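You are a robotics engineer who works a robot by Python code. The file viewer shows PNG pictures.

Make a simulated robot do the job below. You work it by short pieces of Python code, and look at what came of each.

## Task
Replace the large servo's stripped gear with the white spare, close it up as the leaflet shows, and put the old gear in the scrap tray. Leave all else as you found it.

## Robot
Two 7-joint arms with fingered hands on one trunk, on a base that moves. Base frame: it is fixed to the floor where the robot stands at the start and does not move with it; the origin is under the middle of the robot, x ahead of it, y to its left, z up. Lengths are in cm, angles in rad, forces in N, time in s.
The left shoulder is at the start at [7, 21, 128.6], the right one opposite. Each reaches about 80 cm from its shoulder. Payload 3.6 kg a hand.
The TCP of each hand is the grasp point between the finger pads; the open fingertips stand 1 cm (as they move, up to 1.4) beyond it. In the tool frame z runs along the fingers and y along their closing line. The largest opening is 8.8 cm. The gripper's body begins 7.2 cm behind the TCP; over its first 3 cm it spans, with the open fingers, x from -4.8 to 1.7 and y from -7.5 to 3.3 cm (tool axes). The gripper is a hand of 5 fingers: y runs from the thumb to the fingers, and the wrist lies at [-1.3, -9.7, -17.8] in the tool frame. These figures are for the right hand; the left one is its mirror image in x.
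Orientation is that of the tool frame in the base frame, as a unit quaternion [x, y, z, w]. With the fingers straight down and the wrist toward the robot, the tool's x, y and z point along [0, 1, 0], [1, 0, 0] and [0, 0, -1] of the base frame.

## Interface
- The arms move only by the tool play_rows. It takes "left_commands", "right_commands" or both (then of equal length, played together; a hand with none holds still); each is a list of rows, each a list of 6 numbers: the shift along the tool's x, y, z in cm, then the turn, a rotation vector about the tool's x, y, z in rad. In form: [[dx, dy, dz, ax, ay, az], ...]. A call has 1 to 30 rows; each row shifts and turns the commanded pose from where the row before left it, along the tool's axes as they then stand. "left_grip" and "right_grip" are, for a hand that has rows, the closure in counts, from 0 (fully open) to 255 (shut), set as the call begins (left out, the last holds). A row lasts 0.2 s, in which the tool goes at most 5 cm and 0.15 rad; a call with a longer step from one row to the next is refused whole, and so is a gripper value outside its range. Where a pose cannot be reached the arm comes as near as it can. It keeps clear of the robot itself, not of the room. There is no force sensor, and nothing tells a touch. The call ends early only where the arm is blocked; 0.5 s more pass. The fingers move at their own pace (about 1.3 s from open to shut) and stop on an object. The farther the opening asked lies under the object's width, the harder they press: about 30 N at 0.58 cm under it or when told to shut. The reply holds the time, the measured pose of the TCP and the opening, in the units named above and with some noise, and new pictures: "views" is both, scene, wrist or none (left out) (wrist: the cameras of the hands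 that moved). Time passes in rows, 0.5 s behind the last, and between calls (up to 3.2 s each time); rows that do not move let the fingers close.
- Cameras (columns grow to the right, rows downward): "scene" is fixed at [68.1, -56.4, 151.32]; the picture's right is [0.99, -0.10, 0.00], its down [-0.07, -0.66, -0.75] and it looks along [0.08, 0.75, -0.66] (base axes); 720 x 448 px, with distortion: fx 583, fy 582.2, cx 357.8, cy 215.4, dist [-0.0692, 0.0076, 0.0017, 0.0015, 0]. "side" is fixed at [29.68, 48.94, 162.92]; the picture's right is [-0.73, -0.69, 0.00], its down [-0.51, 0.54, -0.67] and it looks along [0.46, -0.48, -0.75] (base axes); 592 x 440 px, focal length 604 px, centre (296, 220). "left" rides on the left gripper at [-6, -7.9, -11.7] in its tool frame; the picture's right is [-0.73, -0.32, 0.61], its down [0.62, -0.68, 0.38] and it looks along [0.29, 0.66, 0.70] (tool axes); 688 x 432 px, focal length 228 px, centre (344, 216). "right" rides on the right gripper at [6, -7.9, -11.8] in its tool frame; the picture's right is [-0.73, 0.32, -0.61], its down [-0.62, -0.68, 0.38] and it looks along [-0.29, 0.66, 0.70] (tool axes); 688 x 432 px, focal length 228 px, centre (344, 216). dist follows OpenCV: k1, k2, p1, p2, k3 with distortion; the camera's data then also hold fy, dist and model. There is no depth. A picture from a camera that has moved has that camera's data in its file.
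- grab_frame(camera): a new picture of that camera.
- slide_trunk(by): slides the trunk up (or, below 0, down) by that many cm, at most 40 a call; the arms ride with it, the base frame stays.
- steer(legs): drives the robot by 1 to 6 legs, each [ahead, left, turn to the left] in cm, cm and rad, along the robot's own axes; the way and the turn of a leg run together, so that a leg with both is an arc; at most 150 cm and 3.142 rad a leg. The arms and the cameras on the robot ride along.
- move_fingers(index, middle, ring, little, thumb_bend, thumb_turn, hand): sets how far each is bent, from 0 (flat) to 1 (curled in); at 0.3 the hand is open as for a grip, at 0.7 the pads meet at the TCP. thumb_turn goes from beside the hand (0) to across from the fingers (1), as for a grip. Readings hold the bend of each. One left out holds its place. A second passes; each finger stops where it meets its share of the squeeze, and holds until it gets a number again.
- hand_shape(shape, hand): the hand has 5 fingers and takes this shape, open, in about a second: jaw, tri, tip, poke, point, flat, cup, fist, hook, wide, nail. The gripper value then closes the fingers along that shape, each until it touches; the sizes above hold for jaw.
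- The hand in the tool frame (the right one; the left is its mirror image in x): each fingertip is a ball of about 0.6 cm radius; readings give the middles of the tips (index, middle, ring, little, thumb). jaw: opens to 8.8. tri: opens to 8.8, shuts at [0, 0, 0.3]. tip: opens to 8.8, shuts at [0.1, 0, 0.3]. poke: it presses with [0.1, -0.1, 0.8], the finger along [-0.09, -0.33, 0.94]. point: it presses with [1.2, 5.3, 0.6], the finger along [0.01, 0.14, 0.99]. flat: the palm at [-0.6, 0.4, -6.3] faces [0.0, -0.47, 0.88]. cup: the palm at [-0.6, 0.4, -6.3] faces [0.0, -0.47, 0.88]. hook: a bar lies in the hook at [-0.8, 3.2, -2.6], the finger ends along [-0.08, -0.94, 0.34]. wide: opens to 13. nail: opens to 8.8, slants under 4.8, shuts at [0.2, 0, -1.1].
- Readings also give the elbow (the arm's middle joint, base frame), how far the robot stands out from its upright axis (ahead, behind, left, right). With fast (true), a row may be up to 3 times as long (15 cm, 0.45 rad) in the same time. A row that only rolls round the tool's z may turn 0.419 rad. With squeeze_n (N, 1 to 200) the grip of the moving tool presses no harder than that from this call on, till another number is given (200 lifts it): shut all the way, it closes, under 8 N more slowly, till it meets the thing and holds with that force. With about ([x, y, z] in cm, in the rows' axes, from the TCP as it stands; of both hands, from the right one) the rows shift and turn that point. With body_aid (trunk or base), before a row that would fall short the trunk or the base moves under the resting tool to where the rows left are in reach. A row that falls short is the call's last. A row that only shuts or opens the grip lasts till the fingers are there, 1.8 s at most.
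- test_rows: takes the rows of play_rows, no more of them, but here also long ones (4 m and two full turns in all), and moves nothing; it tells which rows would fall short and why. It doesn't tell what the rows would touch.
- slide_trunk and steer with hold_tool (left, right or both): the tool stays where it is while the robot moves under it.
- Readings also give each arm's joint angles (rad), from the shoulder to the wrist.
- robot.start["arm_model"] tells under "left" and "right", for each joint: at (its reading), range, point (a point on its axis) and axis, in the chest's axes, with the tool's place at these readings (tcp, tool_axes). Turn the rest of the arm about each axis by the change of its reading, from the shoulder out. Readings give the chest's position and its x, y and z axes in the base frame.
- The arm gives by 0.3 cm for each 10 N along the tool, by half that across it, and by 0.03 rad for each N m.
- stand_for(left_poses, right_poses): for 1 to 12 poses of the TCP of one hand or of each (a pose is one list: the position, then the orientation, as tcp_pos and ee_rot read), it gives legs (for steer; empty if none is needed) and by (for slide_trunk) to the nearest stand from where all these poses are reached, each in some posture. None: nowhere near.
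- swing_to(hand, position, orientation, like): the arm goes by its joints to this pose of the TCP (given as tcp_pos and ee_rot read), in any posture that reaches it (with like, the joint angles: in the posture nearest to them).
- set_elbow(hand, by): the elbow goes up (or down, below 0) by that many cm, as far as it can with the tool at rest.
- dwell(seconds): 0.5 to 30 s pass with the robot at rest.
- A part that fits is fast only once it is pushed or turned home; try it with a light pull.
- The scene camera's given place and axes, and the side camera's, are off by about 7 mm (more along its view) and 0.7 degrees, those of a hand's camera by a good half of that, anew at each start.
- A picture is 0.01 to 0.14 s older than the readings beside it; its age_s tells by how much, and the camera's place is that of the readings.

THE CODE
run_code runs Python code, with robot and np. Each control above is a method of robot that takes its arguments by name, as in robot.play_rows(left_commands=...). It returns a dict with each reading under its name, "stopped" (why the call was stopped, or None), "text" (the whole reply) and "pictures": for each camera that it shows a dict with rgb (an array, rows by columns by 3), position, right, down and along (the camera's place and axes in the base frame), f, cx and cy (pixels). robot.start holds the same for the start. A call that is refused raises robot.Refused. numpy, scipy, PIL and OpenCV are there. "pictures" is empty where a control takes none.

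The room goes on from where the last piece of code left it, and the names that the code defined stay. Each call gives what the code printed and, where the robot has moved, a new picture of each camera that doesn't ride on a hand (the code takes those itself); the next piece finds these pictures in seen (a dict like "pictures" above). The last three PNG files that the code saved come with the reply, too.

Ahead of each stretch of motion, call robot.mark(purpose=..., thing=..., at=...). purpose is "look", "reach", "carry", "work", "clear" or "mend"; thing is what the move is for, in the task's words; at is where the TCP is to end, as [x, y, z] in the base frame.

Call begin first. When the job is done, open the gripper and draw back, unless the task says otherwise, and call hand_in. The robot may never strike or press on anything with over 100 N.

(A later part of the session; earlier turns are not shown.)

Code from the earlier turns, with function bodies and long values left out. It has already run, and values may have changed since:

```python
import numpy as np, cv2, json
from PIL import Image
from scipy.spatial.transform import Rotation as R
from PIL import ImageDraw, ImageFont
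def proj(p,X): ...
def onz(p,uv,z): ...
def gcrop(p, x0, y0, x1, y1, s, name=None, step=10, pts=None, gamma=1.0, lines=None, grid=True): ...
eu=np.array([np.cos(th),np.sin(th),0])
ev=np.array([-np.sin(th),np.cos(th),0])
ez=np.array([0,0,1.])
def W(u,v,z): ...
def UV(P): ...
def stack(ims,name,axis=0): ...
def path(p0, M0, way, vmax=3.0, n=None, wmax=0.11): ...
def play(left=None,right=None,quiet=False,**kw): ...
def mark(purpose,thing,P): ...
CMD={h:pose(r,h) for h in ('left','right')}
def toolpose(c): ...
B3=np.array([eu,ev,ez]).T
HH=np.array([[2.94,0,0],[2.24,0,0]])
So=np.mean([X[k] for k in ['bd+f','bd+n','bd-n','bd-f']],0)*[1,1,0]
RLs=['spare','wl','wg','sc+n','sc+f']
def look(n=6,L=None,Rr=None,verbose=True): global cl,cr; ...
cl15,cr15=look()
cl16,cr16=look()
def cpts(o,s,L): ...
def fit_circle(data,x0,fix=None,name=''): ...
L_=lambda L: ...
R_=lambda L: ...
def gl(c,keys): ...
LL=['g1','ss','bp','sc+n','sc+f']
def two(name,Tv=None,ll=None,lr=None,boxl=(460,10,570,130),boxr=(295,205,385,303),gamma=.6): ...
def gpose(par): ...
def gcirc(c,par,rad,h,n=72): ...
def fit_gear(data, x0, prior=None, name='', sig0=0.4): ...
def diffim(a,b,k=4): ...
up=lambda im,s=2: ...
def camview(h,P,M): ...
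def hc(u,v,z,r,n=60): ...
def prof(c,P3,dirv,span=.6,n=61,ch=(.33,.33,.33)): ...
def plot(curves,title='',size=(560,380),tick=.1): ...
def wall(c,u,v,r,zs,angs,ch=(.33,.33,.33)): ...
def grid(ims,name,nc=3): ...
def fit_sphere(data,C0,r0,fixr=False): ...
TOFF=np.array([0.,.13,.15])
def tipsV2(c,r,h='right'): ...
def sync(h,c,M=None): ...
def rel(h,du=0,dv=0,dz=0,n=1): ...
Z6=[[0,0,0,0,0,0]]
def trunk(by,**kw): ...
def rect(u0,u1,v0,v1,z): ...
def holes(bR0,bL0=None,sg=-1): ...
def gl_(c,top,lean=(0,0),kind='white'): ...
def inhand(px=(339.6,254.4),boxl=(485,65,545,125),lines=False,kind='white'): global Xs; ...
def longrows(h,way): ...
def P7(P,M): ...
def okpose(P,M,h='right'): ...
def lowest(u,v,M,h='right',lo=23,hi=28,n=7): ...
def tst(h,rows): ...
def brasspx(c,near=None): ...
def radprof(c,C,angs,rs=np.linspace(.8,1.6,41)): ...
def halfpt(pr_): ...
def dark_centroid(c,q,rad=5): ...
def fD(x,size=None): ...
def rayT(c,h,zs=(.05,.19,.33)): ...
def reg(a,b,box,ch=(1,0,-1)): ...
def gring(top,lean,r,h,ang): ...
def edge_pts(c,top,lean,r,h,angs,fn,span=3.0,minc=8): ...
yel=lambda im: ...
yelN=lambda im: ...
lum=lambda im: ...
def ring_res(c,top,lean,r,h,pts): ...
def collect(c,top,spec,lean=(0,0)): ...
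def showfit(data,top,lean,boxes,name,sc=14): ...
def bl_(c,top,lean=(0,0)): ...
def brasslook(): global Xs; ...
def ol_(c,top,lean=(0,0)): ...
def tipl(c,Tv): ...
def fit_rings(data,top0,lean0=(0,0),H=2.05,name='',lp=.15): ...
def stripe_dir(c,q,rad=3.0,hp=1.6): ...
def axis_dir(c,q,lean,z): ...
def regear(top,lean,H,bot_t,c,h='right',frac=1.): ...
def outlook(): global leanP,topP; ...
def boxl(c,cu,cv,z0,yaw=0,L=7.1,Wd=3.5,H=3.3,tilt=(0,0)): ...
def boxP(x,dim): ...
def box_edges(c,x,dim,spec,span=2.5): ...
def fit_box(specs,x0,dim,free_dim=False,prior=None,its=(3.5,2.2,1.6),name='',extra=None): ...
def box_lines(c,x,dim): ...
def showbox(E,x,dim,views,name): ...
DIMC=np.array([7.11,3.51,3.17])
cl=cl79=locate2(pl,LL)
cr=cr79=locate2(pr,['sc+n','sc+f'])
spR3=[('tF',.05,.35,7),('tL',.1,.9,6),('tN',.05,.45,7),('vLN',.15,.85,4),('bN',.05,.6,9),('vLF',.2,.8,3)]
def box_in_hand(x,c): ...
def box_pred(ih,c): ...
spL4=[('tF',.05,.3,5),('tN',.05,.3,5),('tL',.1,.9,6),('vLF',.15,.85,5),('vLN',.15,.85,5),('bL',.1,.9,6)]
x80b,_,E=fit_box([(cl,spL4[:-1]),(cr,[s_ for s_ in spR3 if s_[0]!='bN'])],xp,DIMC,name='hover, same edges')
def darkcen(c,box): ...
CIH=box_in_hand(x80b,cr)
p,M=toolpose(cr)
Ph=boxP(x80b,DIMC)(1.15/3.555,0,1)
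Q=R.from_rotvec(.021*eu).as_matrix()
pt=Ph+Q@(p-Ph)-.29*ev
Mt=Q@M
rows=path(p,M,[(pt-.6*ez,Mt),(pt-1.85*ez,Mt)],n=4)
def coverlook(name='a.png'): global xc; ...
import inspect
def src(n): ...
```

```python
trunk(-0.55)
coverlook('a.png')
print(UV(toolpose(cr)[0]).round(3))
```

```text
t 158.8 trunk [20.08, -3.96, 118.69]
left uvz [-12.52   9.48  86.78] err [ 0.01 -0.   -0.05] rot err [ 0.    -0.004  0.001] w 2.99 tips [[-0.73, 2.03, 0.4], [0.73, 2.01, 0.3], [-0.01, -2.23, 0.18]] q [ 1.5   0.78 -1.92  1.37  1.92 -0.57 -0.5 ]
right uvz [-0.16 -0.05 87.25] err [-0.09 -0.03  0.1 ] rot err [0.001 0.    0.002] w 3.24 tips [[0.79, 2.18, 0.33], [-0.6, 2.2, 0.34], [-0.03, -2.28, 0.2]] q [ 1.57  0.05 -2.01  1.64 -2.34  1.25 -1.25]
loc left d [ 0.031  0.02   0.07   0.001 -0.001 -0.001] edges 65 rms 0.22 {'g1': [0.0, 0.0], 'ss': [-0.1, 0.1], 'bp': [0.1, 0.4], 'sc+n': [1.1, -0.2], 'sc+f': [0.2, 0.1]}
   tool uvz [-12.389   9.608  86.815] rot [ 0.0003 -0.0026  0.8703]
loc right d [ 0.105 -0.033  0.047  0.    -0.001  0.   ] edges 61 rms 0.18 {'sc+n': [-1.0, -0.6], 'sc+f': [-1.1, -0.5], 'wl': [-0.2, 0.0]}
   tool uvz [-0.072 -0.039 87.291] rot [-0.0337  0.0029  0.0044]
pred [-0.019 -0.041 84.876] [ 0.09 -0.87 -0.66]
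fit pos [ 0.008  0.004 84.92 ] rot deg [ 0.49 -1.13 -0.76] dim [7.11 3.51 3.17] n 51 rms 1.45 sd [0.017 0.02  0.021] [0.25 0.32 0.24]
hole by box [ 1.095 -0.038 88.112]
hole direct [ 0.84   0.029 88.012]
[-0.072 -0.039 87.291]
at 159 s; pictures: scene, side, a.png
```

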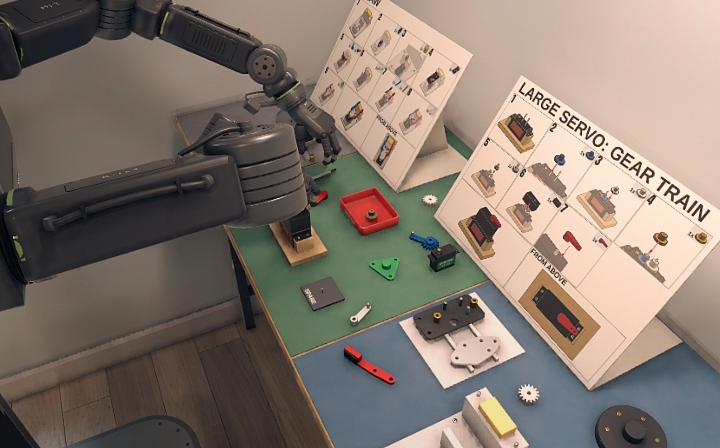

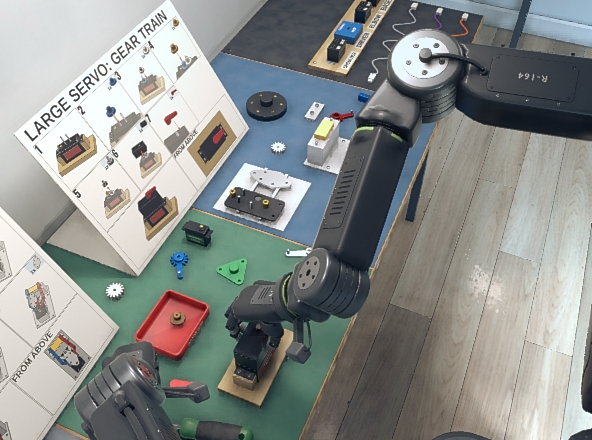

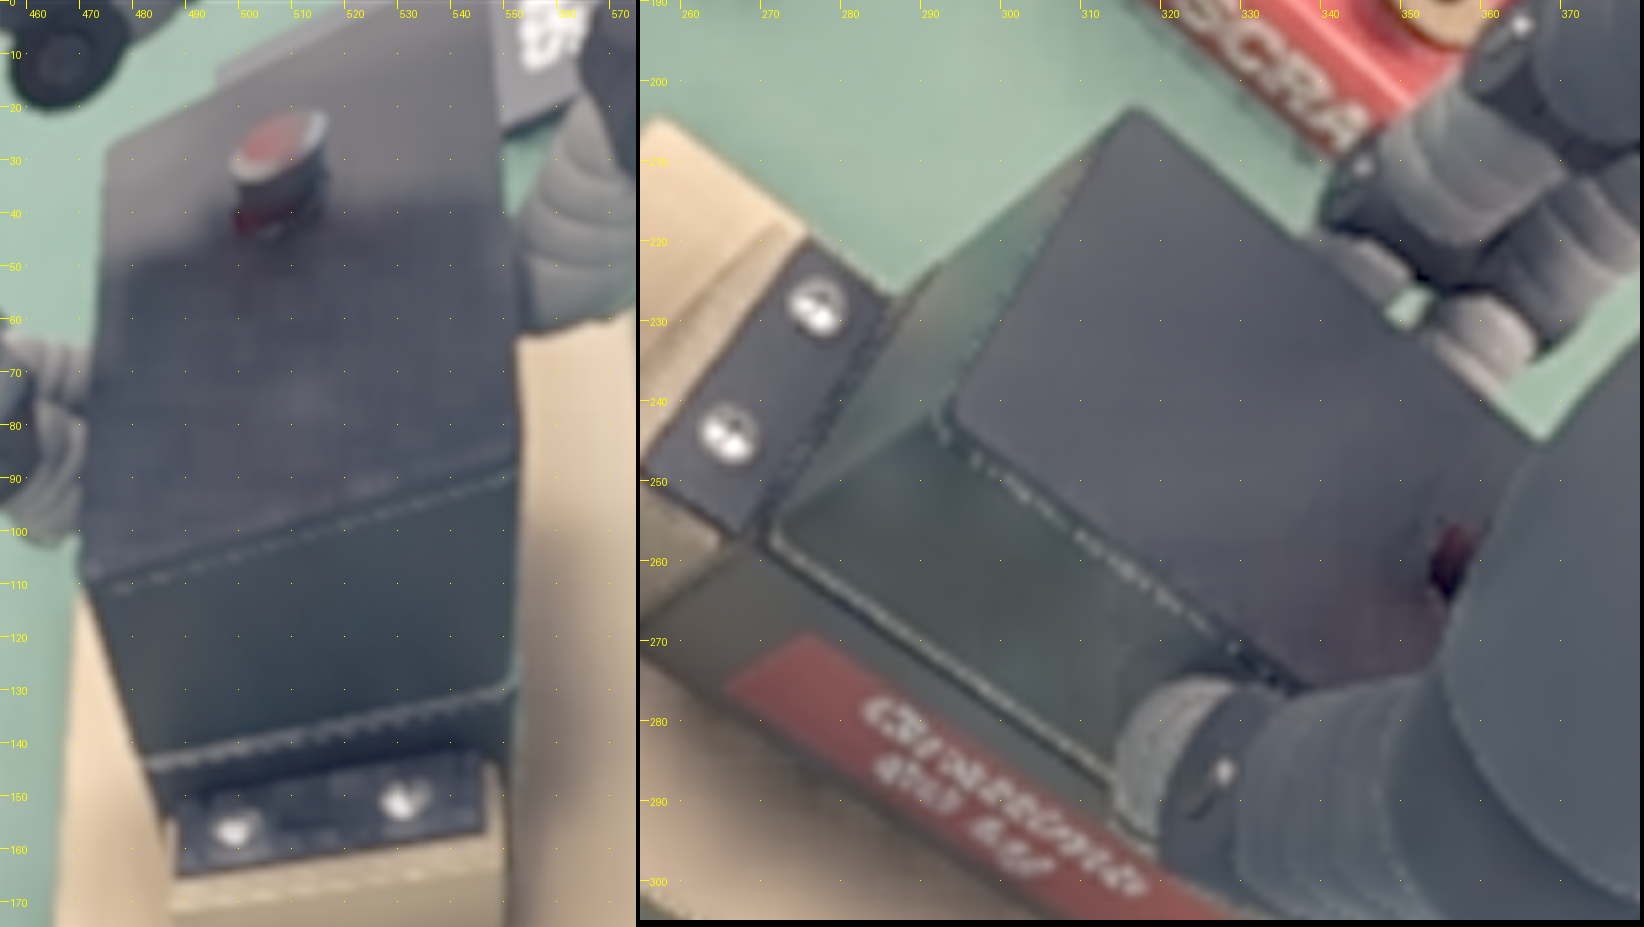

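```python
mark('work','black cover',W(-0.07,-0.04,86.6))
r=play(right=[Z6]*2+rel('right',0.03,0,-0.7,4),right_grip=250,squeeze_n=20)
coverlook('a.png')
print(UV(toolpose(cr)[0]).round(3))
```

```text
Traceback (most recent call last):
  File "code157", line 2, in <module>
    r=play(right=[Z6]*2+rel('right',0.03,0,-0.7,4),right_grip=250,squeeze_n=20)
  File "code18", line 17, in play
    r=robot.play_rows(**a,**kw)
Refused: a row must be a list of 6 entries
at 159 s; pictures: none, as the robot has not moved
```

```python
print(Z6)
Z=[0,0,0,0,0,0]
r=play(right=[Z]*2+rel('right',0.03,0,-0.7,4),right_grip=250,squeeze_n=20)
coverlook('a.png')
print(UV(toolpose(cr)[0]).round(3))
```

```text
[[0, 0, 0, 0, 0, 0]]
t 160.5 trunk [19.96, -3.97, 118.74]
left uvz [-12.5    9.48  86.77] err [ 0.03 -0.01 -0.06] rot err [-0.002 -0.001 -0.001] w 2.99 tips [[-0.73, 2.03, 0.4], [0.73, 2.01, 0.3], [-0.01, -2.23, 0.18]] q [ 1.5   0.78 -1.92  1.36  1.92 -0.57 -0.51]
right uvz [-0.08 -0.1  87.1 ] err [-0.04 -0.08  0.65] rot err [-0.     0.002 -0.001] w 2.91 tips [[0.73, 2.08, 0.33], [-0.76, 2.11, 0.32], [0.06, -2.18, 0.23]] q [ 1.56  0.05 -2.01  1.64 -2.34  1.25 -1.25]
loc left d [ 0.11  -0.077 -0.046 -0.    -0.003 -0.   ] edges 65 rms 0.22 {'g1': [0.1, -0.0], 'ss': [-0.2, 0.2], 'bp': [0.1, 0.2], 'sc+n': [1.2, -0.0], 'sc+f': [0.3, -0.3]}
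   tool uvz [-12.404   9.559  86.819] rot [ 0.0005 -0.0048  0.8695]
loc right d [ 0.051 -0.018 -0.056  0.    -0.     0.   ] edges 61 rms 0.16 {'sc+n': [0.2, 0.3], 'sc+f': [-0.7, -0.4], 'wl': [-0.1, 0.0]}
   tool uvz [-0.082 -0.097 87.059] rot [-0.0345  0.0044  0.0038]
pred [-0.033 -0.096 84.643] [ 0.13 -0.78 -0.63]
fit pos [-0.009 -0.021 84.804] rot deg [ 1.96 -1.15 -1.26] dim [7.11 3.51 3.17] n 37 rms 1.56 sd [0.017 0.025 0.031] [0.35 0.39 0.31]
hole by box [ 1.076 -0.154 87.994]
hole direct [ 1.047 -0.056 87.894]
[-0.082 -0.097 87.059]
at 161 s; pictures: scene, side, a.png
```

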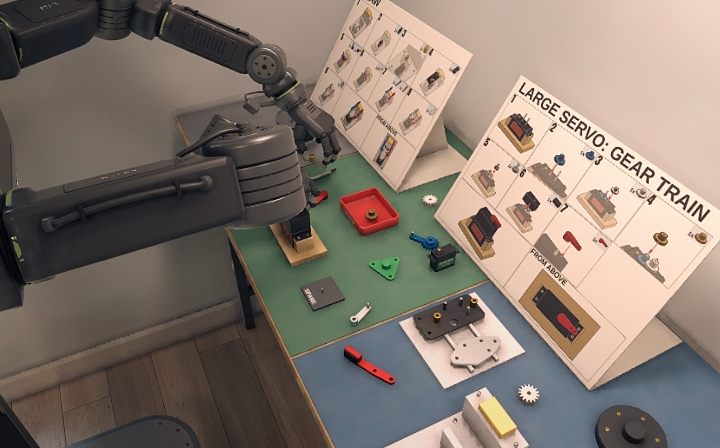

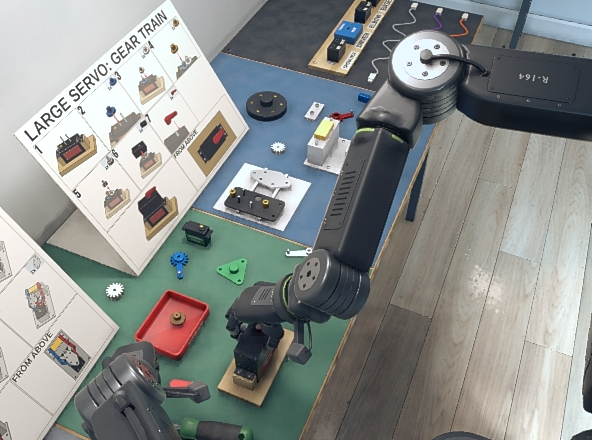

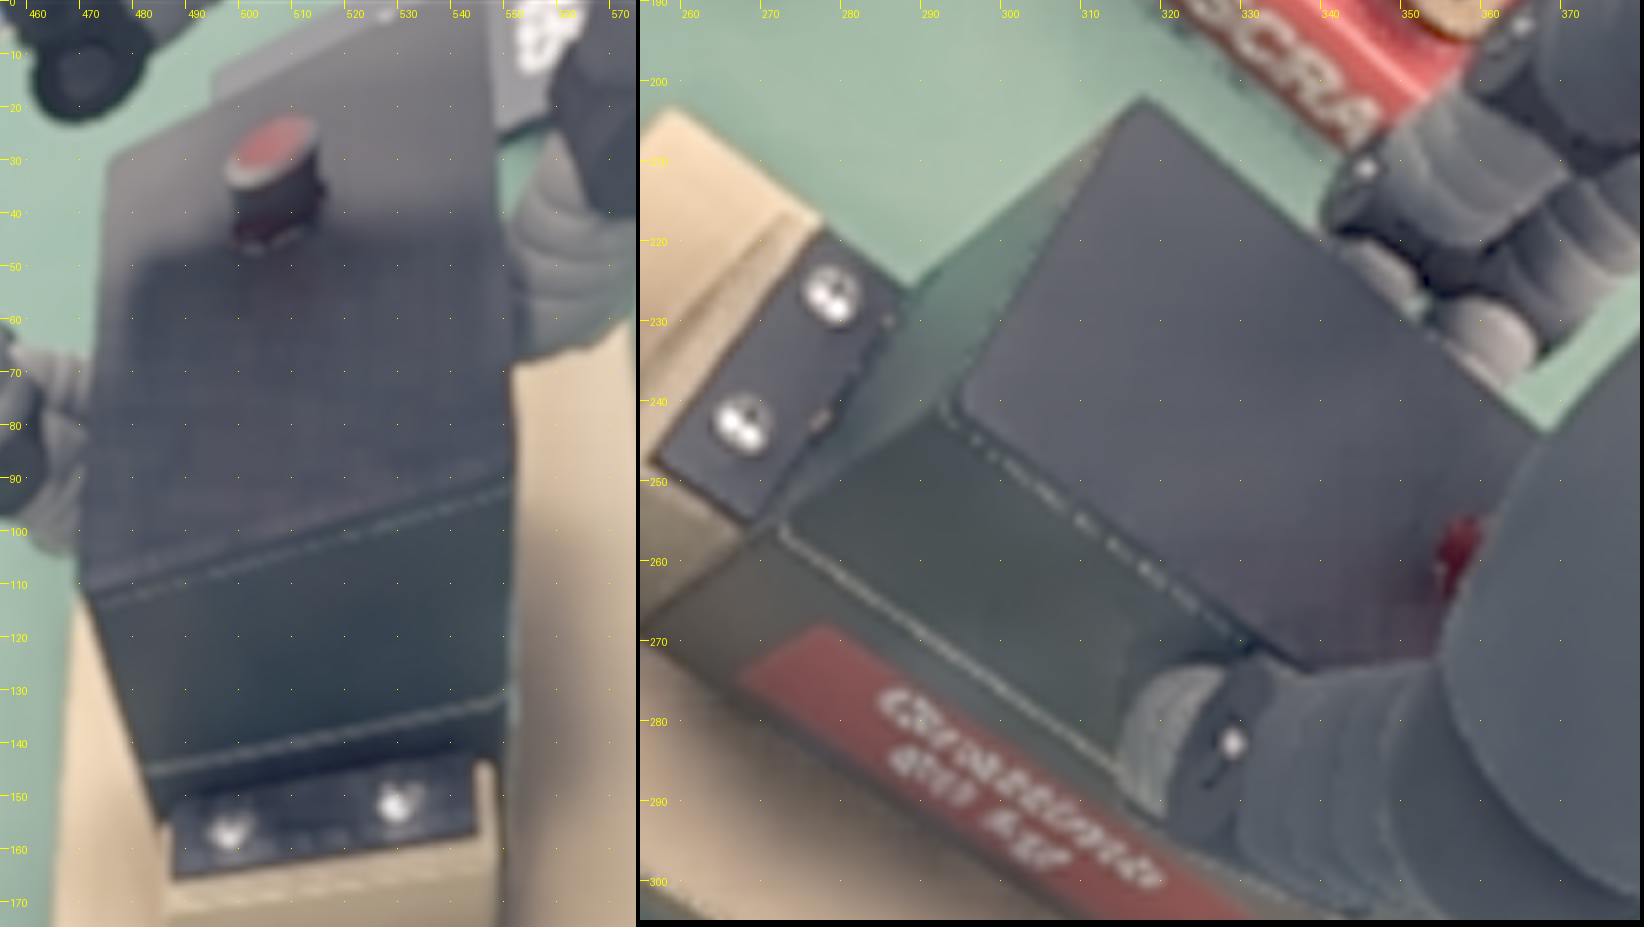

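```python
mark('work','black cover',W(-0.07,-0.04,87.3))
r=play(right=rel('right',0,0,0.97,3))
coverlook('a.png')
print(UV(toolpose(cr)[0]).round(3))
```

```text
t 161.4 trunk [20.24, -3.77, 118.65]
left uvz [-12.45   9.54  86.61] err [ 0.07  0.06 -0.22] rot err [-0.001 -0.003 -0.001] w 2.99 tips [[-0.73, 2.03, 0.4], [0.73, 2.01, 0.3], [-0.01, -2.23, 0.18]] q [ 1.5   0.78 -1.92  1.37  1.92 -0.57 -0.5 ]
right uvz [-0.09 -0.1  87.18] err [-0.05 -0.09 -0.24] rot err [ 0.    -0.001 -0.001] w 2.87 tips [[0.73, 2.08, 0.33], [-0.76, 2.11, 0.32], [0.06, -2.18, 0.23]] q [ 1.57  0.05 -2.01  1.65 -2.34  1.26 -1.25]
loc left d [-0.061 -0.045  0.013  0.001 -0.001  0.001] edges 65 rms 0.24 {'g1': [0.0, 0.0], 'ss': [-0.2, 0.2], 'bp': [0.2, 0.4], 'sc+n': [0.8, -0.3], 'sc+f': [0.3, 0.1]}
   tool uvz [-12.424   9.674  86.73 ] rot [ 0.0005 -0.0047  0.8696]
loc right d [-0.01  -0.041 -0.037  0.     0.    -0.   ] edges 62 rms 0.44 {'sc+n': [-0.2, -0.2], 'sc+f': [-0.7, -0.5], 'wl': [-0.1, -0.0]}
   tool uvz [-0.076 -0.099 87.186] rot [-0.0339 -0.0011  0.0024]
pred [-0.013 -0.1   84.77 ] [ 0.1  -1.1  -0.55]
fit pos [-0.011 -0.057 84.82 ] rot deg [ 0.2  -1.26 -1.22] dim [7.11 3.51 3.17] n 48 rms 1.46 sd [0.021 0.023 0.024] [0.29 0.39 0.28]
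hole by box [ 1.069 -0.092 88.015]
hole direct [ 0.873 -0.071 87.915]
[-0.076 -0.099 87.186]
at 161 s; pictures: scene, side, a.png
```

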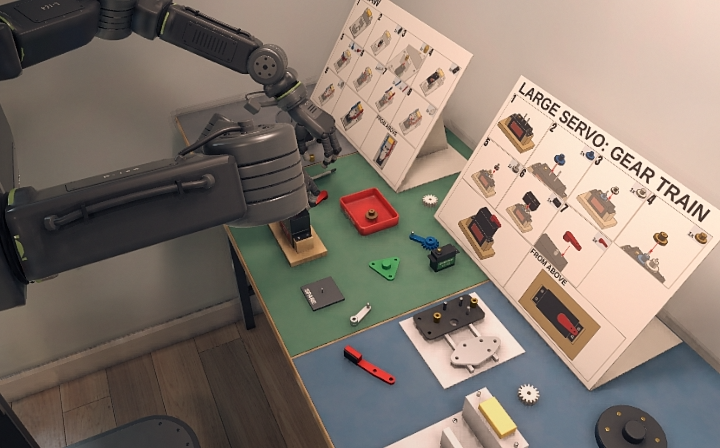

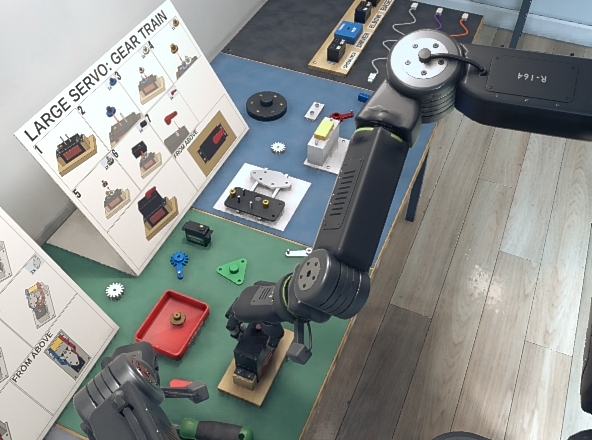

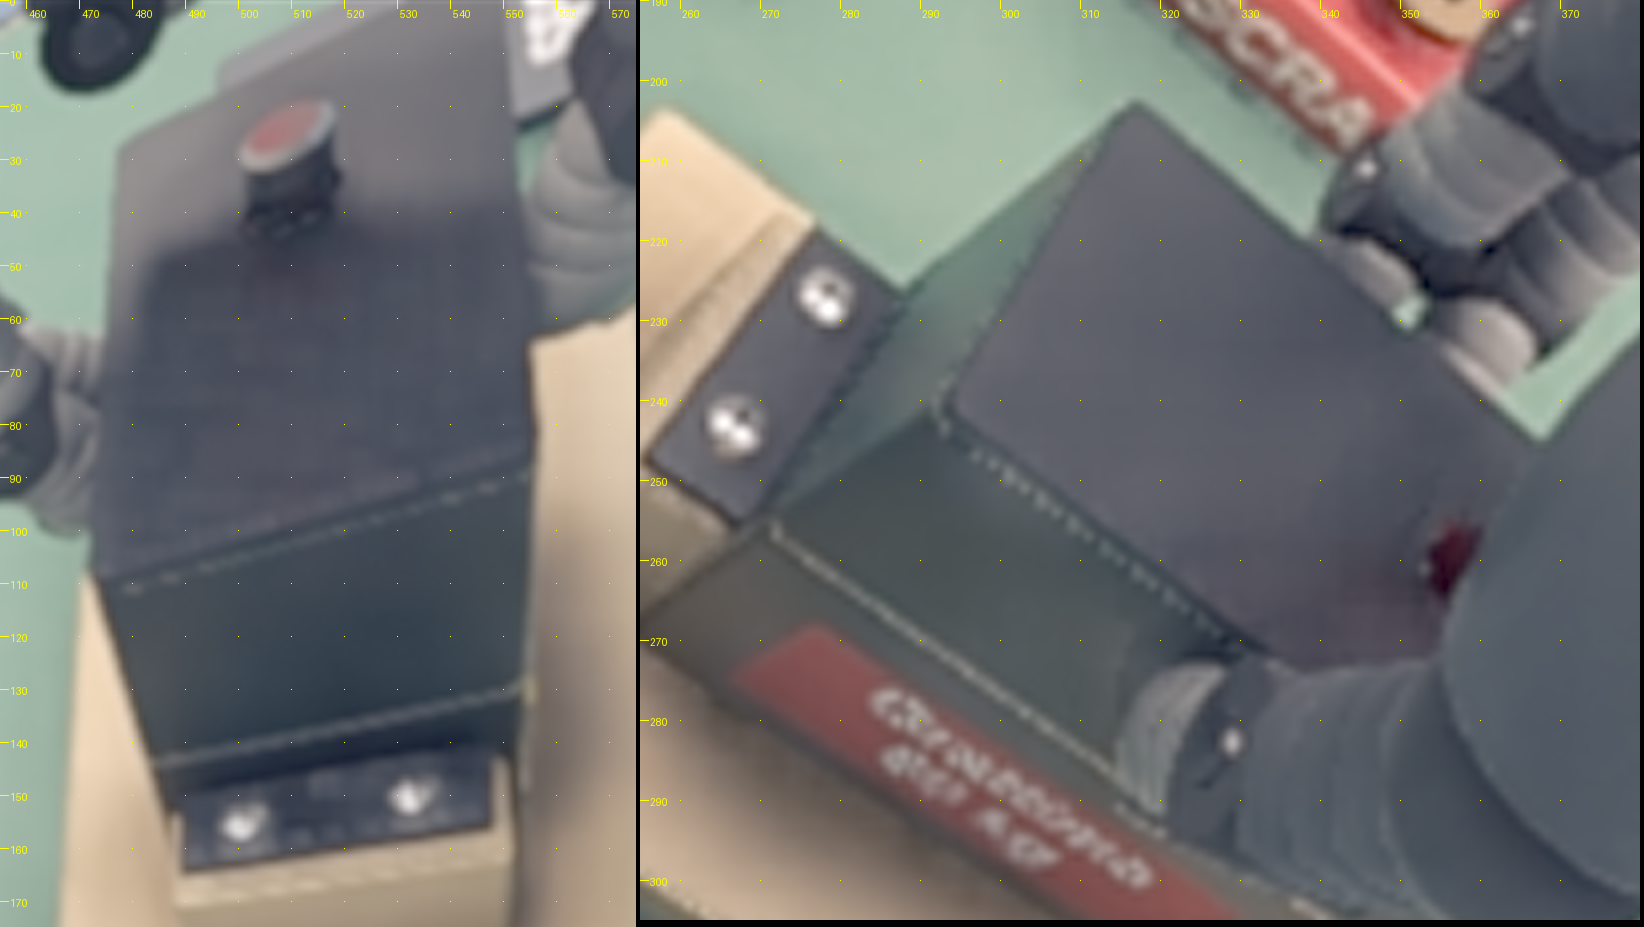

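```python
cams=[k for k,v in globals().items() if isinstance(v,dict) and 'rgb' in v and 'position' in v]
for k in cams:
    c=globals()[k]; print(k,UV(np.array(c['position'])).round(1), c['rgb'].shape, end=' | ')
clC,crC=cl,cr
```

```text
c [ -5.   -8.4 102. ] (432, 688, 3) | PP [ -1.8  -1.7 108.8] (432, 688, 3) | cl [-14.8  -0.8  98.8] (432, 688, 3) | c5 [  7.7  -8.6 101.3] (432, 688, 3) | c6 [  7.7  -8.6 101.3] (432, 688, 3) | cr6 [ 17.5  -7.3 108.2] (432, 688, 3) | cr5 [ 17.5  -7.3 108.1] (432, 688, 3) | cr7 [ 17.5  -7.3 108.2] (432, 688, 3) | c7 [  7.7  -8.6 101.7] (432, 688, 3) | cr5b [ 17.6  -7.3 108.1] (432, 688, 3) | cr6b [ 17.5  -7.3 108.2] (432, 688, 3) | cr7b [ 17.5  -7.3 108.2] (432, 688, 3) | c7b [  7.7  -8.6 101.7] (432, 688, 3) | P8 [  7.3  -8.  100.7] (432, 688, 3) | c8 [  7.9  -8.7 101. ] (432, 688, 3) | P8r [ 17.8  -6.9 107.8] (432, 688, 3) | cr8 [ 17.5  -7.3 108.2] (432, 688, 3) | c9 [  7.9  -8.7 100.9] (432, 688, 3) | cr9 [ 17.5  -7.3 108.2] (432, 688, 3) | c10 [  7.8  -8.6 101.3] (432, 688, 3) | cr10 [ 17.5  -7.3 108.2] (432, 688, 3) | c11 [  8.   -8.6 103.5] (432, 688, 3) | cr11 [ 17.5  -7.3 108.2] (432, 688, 3) | P11b [  7.5  -7.9 103.2] (432, 688, 3) | c12 [-15.   -0.9 100.7] (432, 688, 3) | cr12 [ -6.3  -8.  103.3] (432, 688, 3) | c13 [-10.1  -3.3  91.9] (432, 688, 3) | cr13 [ -6.3  -8.  103.4] (432, 688, 3) | c14 [-14.8  -0.9 100.5] (432, 688, 3) | cr14 [ -6.2  -7.9 103.3] (432, 688, 3) | cr [-6.2 -8.8 99.2] (432, 688, 3) | cl15 [-14.8  -0.9 100.5] (432, 688, 3) | cr15 [-6.2 -8.4 99.4] (432, 688, 3) | cl16 [-14.8  -0.9 100.5] (432, 688, 3) | cr16 [-6.1 -8.4 99.4] (432, 688, 3) | cl17 [-14.8  -0.8 100.4] (432, 688, 3) | cr17 [-6.1 -8.3 99.4] (432, 688, 3) | cl18 [-14.8  -0.9 100.5] (432, 688, 3) | cr18 [ -6.2  -8.4 100.1] (432, 688, 3) | cl19 [-14.8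  -0.9 100.5] (432, 688, 3) | cr19 [ -6.1  -8.5 104.6] (432, 688, 3) | pl [-14.6  -0.1  99.7] (432, 688, 3) | cl20 [-14.8  -0.9 100.5] (432, 688, 3) | pr [ 9.1 -2.2 94.1] (432, 688, 3) | cr20 [ 9.1 -2.2 95. ] (432, 688, 3) | cr21 [ 9.1 -2.2 95. ] (432, 688, 3) | cl22 [-14.8  -0.9 100.5] (432, 688, 3) | cr22 [ -5.1  -8.5 104. ] (432, 688, 3) | cl23 [-14.8  -0.9 100.5] (432, 688, 3) | cr23 [ -5.   -8.3 100.6] (432, 688, 3) | cl24 [-14.8  -0.9 100.5] (432, 688, 3) | cr24 [ -5.   -8.3 100.7] (432, 688, 3) | cl25 [-14.8  -0.9 100.5] (432, 688, 3) | cr25 [ -5.   -8.4 102. ] (432, 688, 3) | cl26 [-14.8  -0.9 100.5] (432, 688, 3) | cr26 [  2.9 -14.5  94.4] (432, 688, 3) | cr27 [  2.9 -14.4  94.4] (432, 688, 3) | cl27 [-14.8  -0.9 100.5] (432, 688, 3) | cl28 [-14.8  -0.9 100.5] (432, 688, 3) | cr28 [ -6.7  -8.4 101. ] (432, 688, 3) | cl29 [-14.8  -0.9 100.5] (432, 688, 3) | cr29 [-6.8 -8.4 99.6] (432, 688, 3) | cl30 [-14.8  -0.9 100.5] (432, 688, 3) | cr30 [-6.8 -8.3 99.7] (432, 688, 3) | cl31 [-14.8  -0.9 100.5] (432, 688, 3) | cr31 [ -6.8  -8.2 101.7] (432, 688, 3) | cl32 [-14.8  -0.9 100.5] (432, 688, 3) | cr32 [-6.9 -8.2 98.7] (432, 688, 3) | cl33 [-14.8  -0.9 100.5] (432, 688, 3) | cr33 [-6.8 -8.1 98.8] (432, 688, 3) | cl34 [-14.8  -0.9 100.5] (432, 688, 3) | cr34 [ -6.7  -8.2 100.9] (432, 688, 3) | cr35 [  0.9 -15.6 109.3] (432, 688, 3) | ps [ 73.3 -22.8 151.3] (448, 720, 3) | pd [-38.8 -23.2 162.9] (440, 592, 3) | crb [  0.8 -15.6 109.3] (432, 688, 3) | sc [ 74.3 -23.4 152.5] (448, 720, 3) | a_ [ 12.6 -36.9  39. ] (432, 688, 3) | b_ [ 12.6 -36.9  39. ] (432, 688, 3) | cl36 [-14.8  -0.9 100.5] (432, 688, 3) | cr36 [ -5.   -9.1 100.1] (432, 688, 3) | cl37 [-14.8  -0.9 100.5] (432, 688, 3) | cr37 [-5.1 -9.  98.8] (432, 688, 3) | cl38 [-14.8  -0.9 100.5] (432, 688, 3) | cr38 [-5.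  -9.  98.7] (432, 688, 3) | cl39 [-14.8  -0.9 101.4] (432, 688, 3) | cr39 [-5.  -9.  99.5] (432, 688, 3) | cl40 [-14.8  -0.8 103.7] (432, 688, 3) | cr40 [ -5.   -8.9 101.8] (432, 688, 3) | cl41 [-14.8  -0.9 103.7] (432, 688, 3) | cr41 [-4.5  5.7 94.3] (432, 688, 3) | cl43 [-14.8  -0.9 103.8] (432, 688, 3) | cr43 [  8.3 -10.   95.9] (432, 688, 3) | cl44 [-14.8  -0.9 103.8] (432, 688, 3) | cr44 [  8.5 -10.1  94.6] (432, 688, 3) | cl45 [-14.8  -0.9 103.7] (432, 688, 3) | cr45 [  8.4 -10.   94.3] (432, 688, 3) | cl46 [-14.8  -0.9 103.8] (432, 688, 3) | cr46 [  8.4 -10.   95.2] (432, 688, 3) | cl47 [-14.8  -0.9 103.7] (432, 688, 3) | cr47 [ -5.   -9.  101.5] (432, 688, 3) | cl48 [-14.9  -0.9 103.2] (432, 688, 3) | cr48 [ -5.1  -9.  101. ] (432, 688, 3) | cl49 [-14.8  -0.9 102.9] (432, 688, 3) | cr49 [ -5.   -9.1 100.7] (432, 688, 3) | cl50 [-14.9  -0.9 102. ] (432, 688, 3) | cr50 [-5.  -9.  99.8] (432, 688, 3) | cl51 [-14.8  -0.9 100.8] (432, 688, 3) | cr51 [-5.  -9.  98.7] (432, 688, 3) | cl53 [-14.8  -0.9 100.8] (432, 688, 3) | cr53 [ 13.  -37.1  81.7] (432, 688, 3) | cr54 [ 13.  -37.1  59.8] (432, 688, 3) | cr55 [ 13.  -37.   41.9] (432, 688, 3) | c55 [ 13.  -37.1  41.8] (432, 688, 3) | cr56 [ 12.9 -37.   38.5] (432, 688, 3) | c56 [ 12.9 -36.9  38.5] (432, 688, 3) | cr57 [ 12.9 -36.8  38.2] (432, 688, 3) | cr59 [ 12.6 -36.8  38.4] (432, 688, 3) | cr60 [ 12.6 -36.9  38.4] (432, 688, 3) | cr61 [ 12.6 -36.9  39. ] (432, 688, 3) | cr62 [ 12.6 -36.9  39. ] (432, 688, 3) | cr63 [ 12.6 -36.9  39. ] (432, 688, 3) | cr64 [ 12.6 -36.8  78.3] (432, 688, 3) | cl65 [-14.8  -0.9 101.3] (432, 688, 3) | cr65 [ -6.7  -8.9 101.8] (432, 688, 3) | cl66 [-14.9  -0.9 101.3] (432, 688, 3) | cr66 [ -6.9  -8.8 101.4] (432, 688, 3) | cl67 [-14.8  -0.9 100.8] (432, 688, 3) | cr67 [ -6.9  -8.8 100.8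] (432, 688, 3) | cl68 [-14.8  -0.9 100.7] (432, 688, 3) | cr68 [  3.1 -15.5  95.1] (432, 688, 3) | cl69 [-14.8  -0.9 100.8] (432, 688, 3) | cr69 [  3.  -15.6  93.5] (432, 688, 3) | cl70 [-14.8  -0.9 100.8] (432, 688, 3) | cr70 [  2.9 -15.5  93.3] (432, 688, 3) | cl71 [-14.8  -0.9 100.7] (432, 688, 3) | cr71 [ -5.   -9.7 100.9] (432, 688, 3) | cl72 [-14.8  -0.9 100.7] (432, 688, 3) | cr72 [ -7.2 -10.1  99.6] (432, 688, 3) | cl73 [-14.8  -0.9 100.7] (432, 688, 3) | cr73 [ -7.  -10.   99.4] (432, 688, 3) | cl74 [-14.9  -1.  100.2] (432, 688, 3) | cr74 [ -7.  -10.   98.9] (432, 688, 3) | cl75 [-14.8  -0.9 100.1] (432, 688, 3) | cr75 [ -7.  -10.   98.7] (432, 688, 3) | cl76 [-14.8  -0.9 100.1] (432, 688, 3) | cr76 [ -6.9 -10.   98.6] (432, 688, 3) | cl77 [-14.8  -0.9 100.1] (432, 688, 3) | cr77 [ 9.2 -2.5 97.5] (432, 688, 3) | cl79 [-14.8  -0.9 100.1] (432, 688, 3) | cr79 [ 9.  -2.7 94.6] (432, 688, 3) | cl80 [-14.8  -0.9 100.1] (432, 688, 3) | cr80 [ -6.2  -8.2 102.4] (432, 688, 3) | cl81 [-14.8  -0.9 100.1] (432, 688, 3) | cr81 [ -6.2  -8.8 100.5] (432, 688, 3) |
at 161 s; pictures: none, as the robot has not moved
```

```python
def rectify(c,O,a,b,wa,wb,s,gamma=.55):
    # picture of the plane O + x a + y b, x in [0,wa], y in [0,wb]
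    X,Y=np.meshgrid(np.arange(int(wa*s))/s,np.arange(int(wb*s))/s)
    P=O+X[...,None]*a+Y[...,None]*b
    q=proj(c,P.reshape(-1,3)).reshape(X.shape+(2,)).astype(np.float32)
    im=c['rgbf'] if 'rgbf' in c else c['rgb'].astype(np.float32)
    o=cv2.remap(im.astype(np.float32),q[...,0],q[...,1],cv2.INTER_CUBIC)
    return Image.fromarray((np.clip(o/255,0,1)**gamma*255).astype(np.uint8))
ims=[]
for c in (cr15,cr16,cr):
    I=rectify(c,W(-4.5,-1.755,88.6),eu,-ez,5,6,110)
    D=ImageDraw.Draw(I)
    for z in (87.95,84.77): D.line([(0,(88.6-z)*110),(40,(88.6-z)*110)],fill=(0,255,255))
    ims.append(I)
stack(ims,'a.png',1)
ims=[]
for c in (cl15,cl16,cl):
    I=rectify(c,W(-3.555,2.5,88.6),-ev,-ez,5,6,110)
    D=ImageDraw.Draw(I)
    for z in (87.95,84.77): D.line([(0,(88.6-z)*110),(40,(88.6-z)*110)],fill=(0,255,255))
    ims.append(I)
stack(ims,'b.png',1)
```

```text
at 161 s; pictures: a.png, b.png
```

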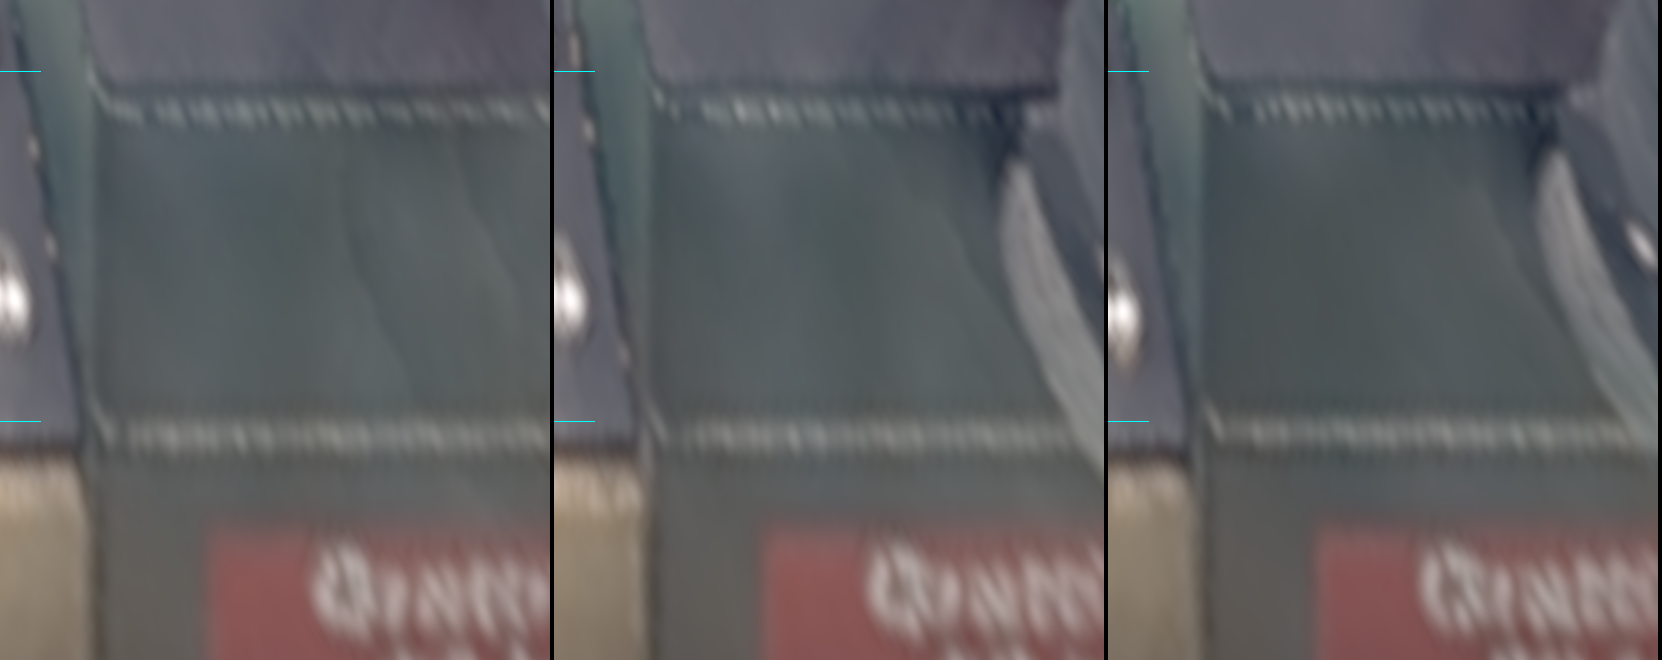

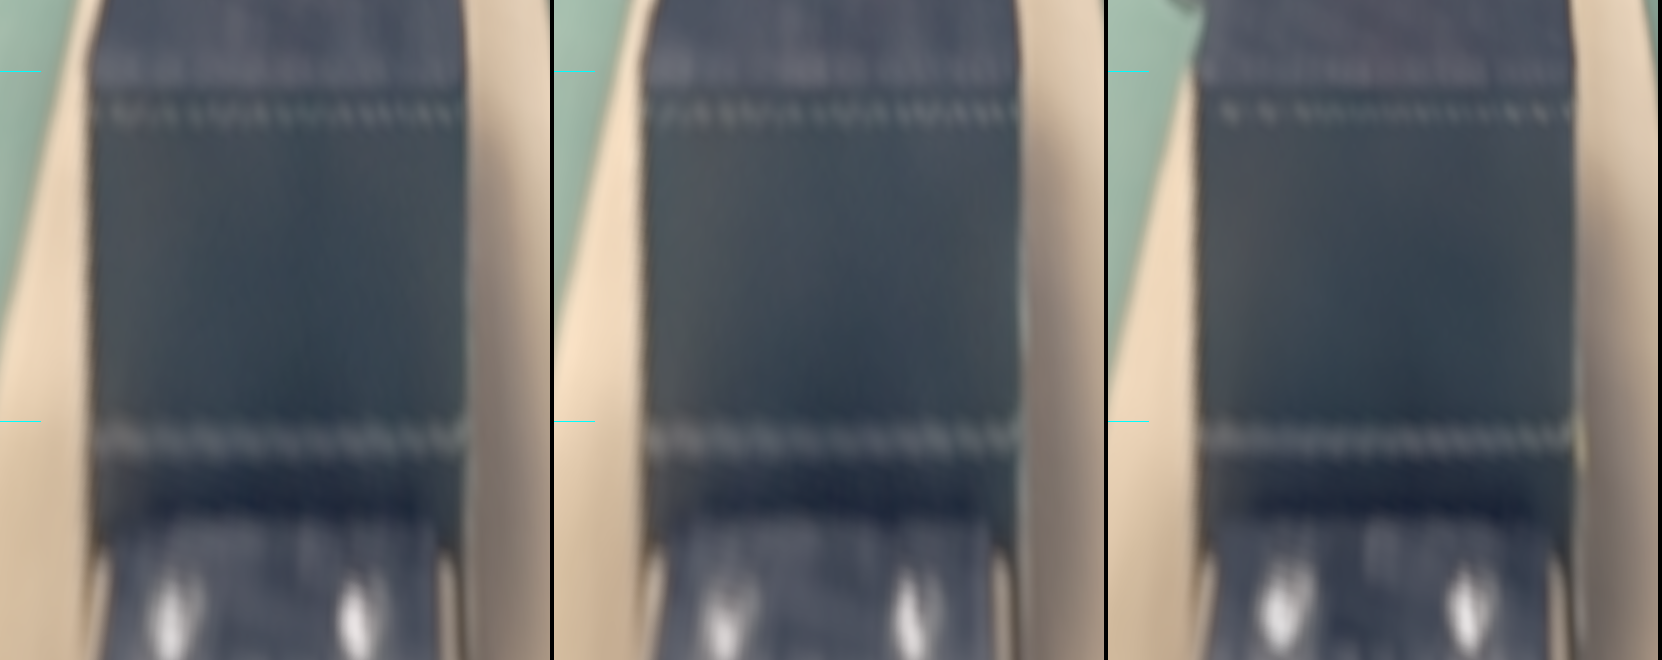

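```python
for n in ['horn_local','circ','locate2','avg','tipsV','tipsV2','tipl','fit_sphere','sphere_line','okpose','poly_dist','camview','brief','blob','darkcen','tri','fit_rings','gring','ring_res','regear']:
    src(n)
print(HH,So,B3,LL,RLs,TOFF)
Ph=W(-8,8,80.8)
ql=proj(cl,Ph)[0]; qr=proj(cr,Ph)[0]; print(ql,qr)
stack([gcrop(cl,int(ql[0])-60,int(ql[1])-60,int(ql[0])+60,int(ql[1])+60,7,gamma=.7),gcrop(cr,int(qr[0])-50,int(qr[1])-50,int(qr[0])+50,int(qr[1])+50,8.4,gamma=.7)],'a.png',1)
stack([gcrop(cl,0,0,688,432,1.4,step=50),gcrop(cr,0,0,688,432,1.4,step=50)],'b.png',1)
```

```text
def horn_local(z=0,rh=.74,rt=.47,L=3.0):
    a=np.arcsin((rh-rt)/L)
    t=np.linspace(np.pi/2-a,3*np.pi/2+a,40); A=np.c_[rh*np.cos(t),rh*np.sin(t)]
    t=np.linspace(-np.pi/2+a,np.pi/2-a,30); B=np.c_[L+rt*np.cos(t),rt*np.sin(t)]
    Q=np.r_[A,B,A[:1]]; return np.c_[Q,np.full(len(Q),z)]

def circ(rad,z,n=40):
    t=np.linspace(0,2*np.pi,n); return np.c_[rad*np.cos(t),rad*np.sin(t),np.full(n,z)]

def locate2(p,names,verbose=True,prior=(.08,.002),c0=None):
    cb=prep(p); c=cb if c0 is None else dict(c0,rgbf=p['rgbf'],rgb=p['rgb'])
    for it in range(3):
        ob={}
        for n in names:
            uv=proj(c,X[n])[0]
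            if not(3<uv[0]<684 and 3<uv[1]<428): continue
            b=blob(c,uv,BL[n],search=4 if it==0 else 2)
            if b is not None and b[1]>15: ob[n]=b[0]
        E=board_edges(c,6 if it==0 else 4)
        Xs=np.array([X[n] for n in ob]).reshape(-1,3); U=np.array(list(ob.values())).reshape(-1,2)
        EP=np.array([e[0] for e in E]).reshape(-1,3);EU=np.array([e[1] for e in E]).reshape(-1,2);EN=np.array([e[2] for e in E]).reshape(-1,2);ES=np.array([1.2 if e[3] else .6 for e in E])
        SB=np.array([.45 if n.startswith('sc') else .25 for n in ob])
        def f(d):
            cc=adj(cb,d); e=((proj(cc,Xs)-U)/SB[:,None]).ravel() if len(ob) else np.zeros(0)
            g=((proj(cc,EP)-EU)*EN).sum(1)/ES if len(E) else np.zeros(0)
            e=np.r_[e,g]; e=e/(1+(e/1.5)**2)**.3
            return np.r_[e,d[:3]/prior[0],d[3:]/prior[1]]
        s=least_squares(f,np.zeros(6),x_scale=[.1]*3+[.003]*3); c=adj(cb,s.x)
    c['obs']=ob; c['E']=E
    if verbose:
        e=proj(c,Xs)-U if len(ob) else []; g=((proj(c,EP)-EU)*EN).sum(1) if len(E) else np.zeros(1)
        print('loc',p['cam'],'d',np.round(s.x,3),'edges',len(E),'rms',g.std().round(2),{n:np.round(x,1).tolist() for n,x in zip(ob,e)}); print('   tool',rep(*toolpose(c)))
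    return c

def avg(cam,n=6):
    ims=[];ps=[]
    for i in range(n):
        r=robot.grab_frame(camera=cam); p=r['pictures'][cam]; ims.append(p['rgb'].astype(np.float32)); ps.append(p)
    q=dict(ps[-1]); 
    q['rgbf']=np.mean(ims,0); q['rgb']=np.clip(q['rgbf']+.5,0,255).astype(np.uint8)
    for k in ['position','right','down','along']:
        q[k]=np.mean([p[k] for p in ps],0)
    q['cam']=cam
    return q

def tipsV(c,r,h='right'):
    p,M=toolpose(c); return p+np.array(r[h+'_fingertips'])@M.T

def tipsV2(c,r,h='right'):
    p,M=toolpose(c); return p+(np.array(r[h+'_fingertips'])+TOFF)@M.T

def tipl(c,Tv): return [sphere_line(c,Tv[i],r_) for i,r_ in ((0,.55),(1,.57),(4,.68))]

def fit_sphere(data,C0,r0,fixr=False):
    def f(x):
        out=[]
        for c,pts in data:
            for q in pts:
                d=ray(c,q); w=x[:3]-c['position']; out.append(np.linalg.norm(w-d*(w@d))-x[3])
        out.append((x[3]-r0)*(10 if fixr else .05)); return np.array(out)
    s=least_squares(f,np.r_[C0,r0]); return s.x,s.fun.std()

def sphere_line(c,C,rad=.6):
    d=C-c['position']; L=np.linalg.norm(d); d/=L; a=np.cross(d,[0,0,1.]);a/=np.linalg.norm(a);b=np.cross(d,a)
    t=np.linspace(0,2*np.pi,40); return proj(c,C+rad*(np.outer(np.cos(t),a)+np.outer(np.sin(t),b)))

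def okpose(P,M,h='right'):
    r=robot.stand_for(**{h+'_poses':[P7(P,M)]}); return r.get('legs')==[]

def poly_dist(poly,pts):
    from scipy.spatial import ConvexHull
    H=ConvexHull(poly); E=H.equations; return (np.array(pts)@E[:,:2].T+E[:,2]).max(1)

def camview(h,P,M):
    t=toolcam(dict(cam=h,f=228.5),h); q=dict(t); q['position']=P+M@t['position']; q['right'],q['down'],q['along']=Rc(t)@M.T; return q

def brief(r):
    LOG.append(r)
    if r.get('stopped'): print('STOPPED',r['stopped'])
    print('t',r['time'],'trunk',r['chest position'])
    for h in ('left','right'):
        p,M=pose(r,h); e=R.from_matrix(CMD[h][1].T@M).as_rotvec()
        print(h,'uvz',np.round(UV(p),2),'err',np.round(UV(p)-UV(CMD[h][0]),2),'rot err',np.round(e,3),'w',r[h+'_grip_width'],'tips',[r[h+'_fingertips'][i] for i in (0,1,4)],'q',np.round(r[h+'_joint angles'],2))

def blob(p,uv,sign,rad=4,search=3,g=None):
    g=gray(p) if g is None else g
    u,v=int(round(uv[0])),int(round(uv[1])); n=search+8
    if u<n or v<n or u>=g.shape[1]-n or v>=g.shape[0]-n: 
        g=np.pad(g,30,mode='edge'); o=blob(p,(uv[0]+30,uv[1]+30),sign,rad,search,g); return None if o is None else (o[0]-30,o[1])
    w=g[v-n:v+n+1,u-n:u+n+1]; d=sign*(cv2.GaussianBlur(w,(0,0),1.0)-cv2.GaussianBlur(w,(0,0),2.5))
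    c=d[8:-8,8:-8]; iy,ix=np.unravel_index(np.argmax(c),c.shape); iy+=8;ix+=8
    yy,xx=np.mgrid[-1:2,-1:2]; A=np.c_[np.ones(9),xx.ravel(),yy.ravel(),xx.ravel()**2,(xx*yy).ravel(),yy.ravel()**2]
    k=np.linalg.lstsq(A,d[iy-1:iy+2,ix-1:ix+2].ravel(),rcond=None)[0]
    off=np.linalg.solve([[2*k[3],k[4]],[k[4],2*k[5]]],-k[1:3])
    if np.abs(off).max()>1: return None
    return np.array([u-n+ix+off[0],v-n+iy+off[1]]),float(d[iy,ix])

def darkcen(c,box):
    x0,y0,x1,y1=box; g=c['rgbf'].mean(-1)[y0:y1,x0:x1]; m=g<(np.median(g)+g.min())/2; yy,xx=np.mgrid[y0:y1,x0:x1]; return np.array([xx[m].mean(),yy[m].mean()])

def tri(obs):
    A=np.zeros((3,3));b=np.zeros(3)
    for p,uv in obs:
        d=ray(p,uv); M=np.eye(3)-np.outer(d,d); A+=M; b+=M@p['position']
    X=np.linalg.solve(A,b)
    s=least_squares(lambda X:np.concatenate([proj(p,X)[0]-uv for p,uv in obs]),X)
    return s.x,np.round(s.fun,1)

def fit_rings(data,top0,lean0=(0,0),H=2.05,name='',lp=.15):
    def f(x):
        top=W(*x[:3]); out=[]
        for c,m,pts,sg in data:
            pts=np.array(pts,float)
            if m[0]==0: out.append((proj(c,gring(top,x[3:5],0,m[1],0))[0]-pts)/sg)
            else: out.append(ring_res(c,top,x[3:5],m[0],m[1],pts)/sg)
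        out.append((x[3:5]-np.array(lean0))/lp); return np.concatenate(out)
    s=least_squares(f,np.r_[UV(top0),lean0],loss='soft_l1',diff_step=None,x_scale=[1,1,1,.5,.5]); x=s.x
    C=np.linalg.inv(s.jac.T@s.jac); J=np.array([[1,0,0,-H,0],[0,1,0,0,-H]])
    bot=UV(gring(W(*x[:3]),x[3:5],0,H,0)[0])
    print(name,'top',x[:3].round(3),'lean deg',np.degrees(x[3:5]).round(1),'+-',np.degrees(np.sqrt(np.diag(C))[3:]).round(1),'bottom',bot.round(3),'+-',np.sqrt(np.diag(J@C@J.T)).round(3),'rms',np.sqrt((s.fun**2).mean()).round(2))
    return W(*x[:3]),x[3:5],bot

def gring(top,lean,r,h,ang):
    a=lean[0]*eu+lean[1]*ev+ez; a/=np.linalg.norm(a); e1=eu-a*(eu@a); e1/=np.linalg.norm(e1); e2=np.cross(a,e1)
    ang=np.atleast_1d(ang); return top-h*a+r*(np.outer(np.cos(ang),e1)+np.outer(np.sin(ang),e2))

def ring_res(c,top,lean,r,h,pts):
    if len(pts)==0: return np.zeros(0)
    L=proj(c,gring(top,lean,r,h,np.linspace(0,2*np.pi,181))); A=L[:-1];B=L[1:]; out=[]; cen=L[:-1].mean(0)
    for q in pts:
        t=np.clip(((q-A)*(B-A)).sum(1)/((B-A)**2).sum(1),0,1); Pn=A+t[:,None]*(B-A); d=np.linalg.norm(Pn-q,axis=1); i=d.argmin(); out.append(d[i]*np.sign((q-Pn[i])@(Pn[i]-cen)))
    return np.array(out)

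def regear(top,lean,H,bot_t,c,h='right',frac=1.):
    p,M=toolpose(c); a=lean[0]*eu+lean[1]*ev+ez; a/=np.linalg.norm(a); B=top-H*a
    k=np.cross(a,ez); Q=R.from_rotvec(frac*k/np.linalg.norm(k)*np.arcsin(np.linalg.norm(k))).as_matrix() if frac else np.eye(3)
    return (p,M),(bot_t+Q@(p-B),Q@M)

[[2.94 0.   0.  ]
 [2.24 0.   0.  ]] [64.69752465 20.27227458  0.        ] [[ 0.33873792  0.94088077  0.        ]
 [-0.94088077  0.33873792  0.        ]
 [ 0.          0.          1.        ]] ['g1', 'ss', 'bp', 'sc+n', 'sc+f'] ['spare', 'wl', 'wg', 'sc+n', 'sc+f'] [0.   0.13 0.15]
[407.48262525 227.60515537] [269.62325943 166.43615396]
at 161 s; pictures: a.png, b.png
```

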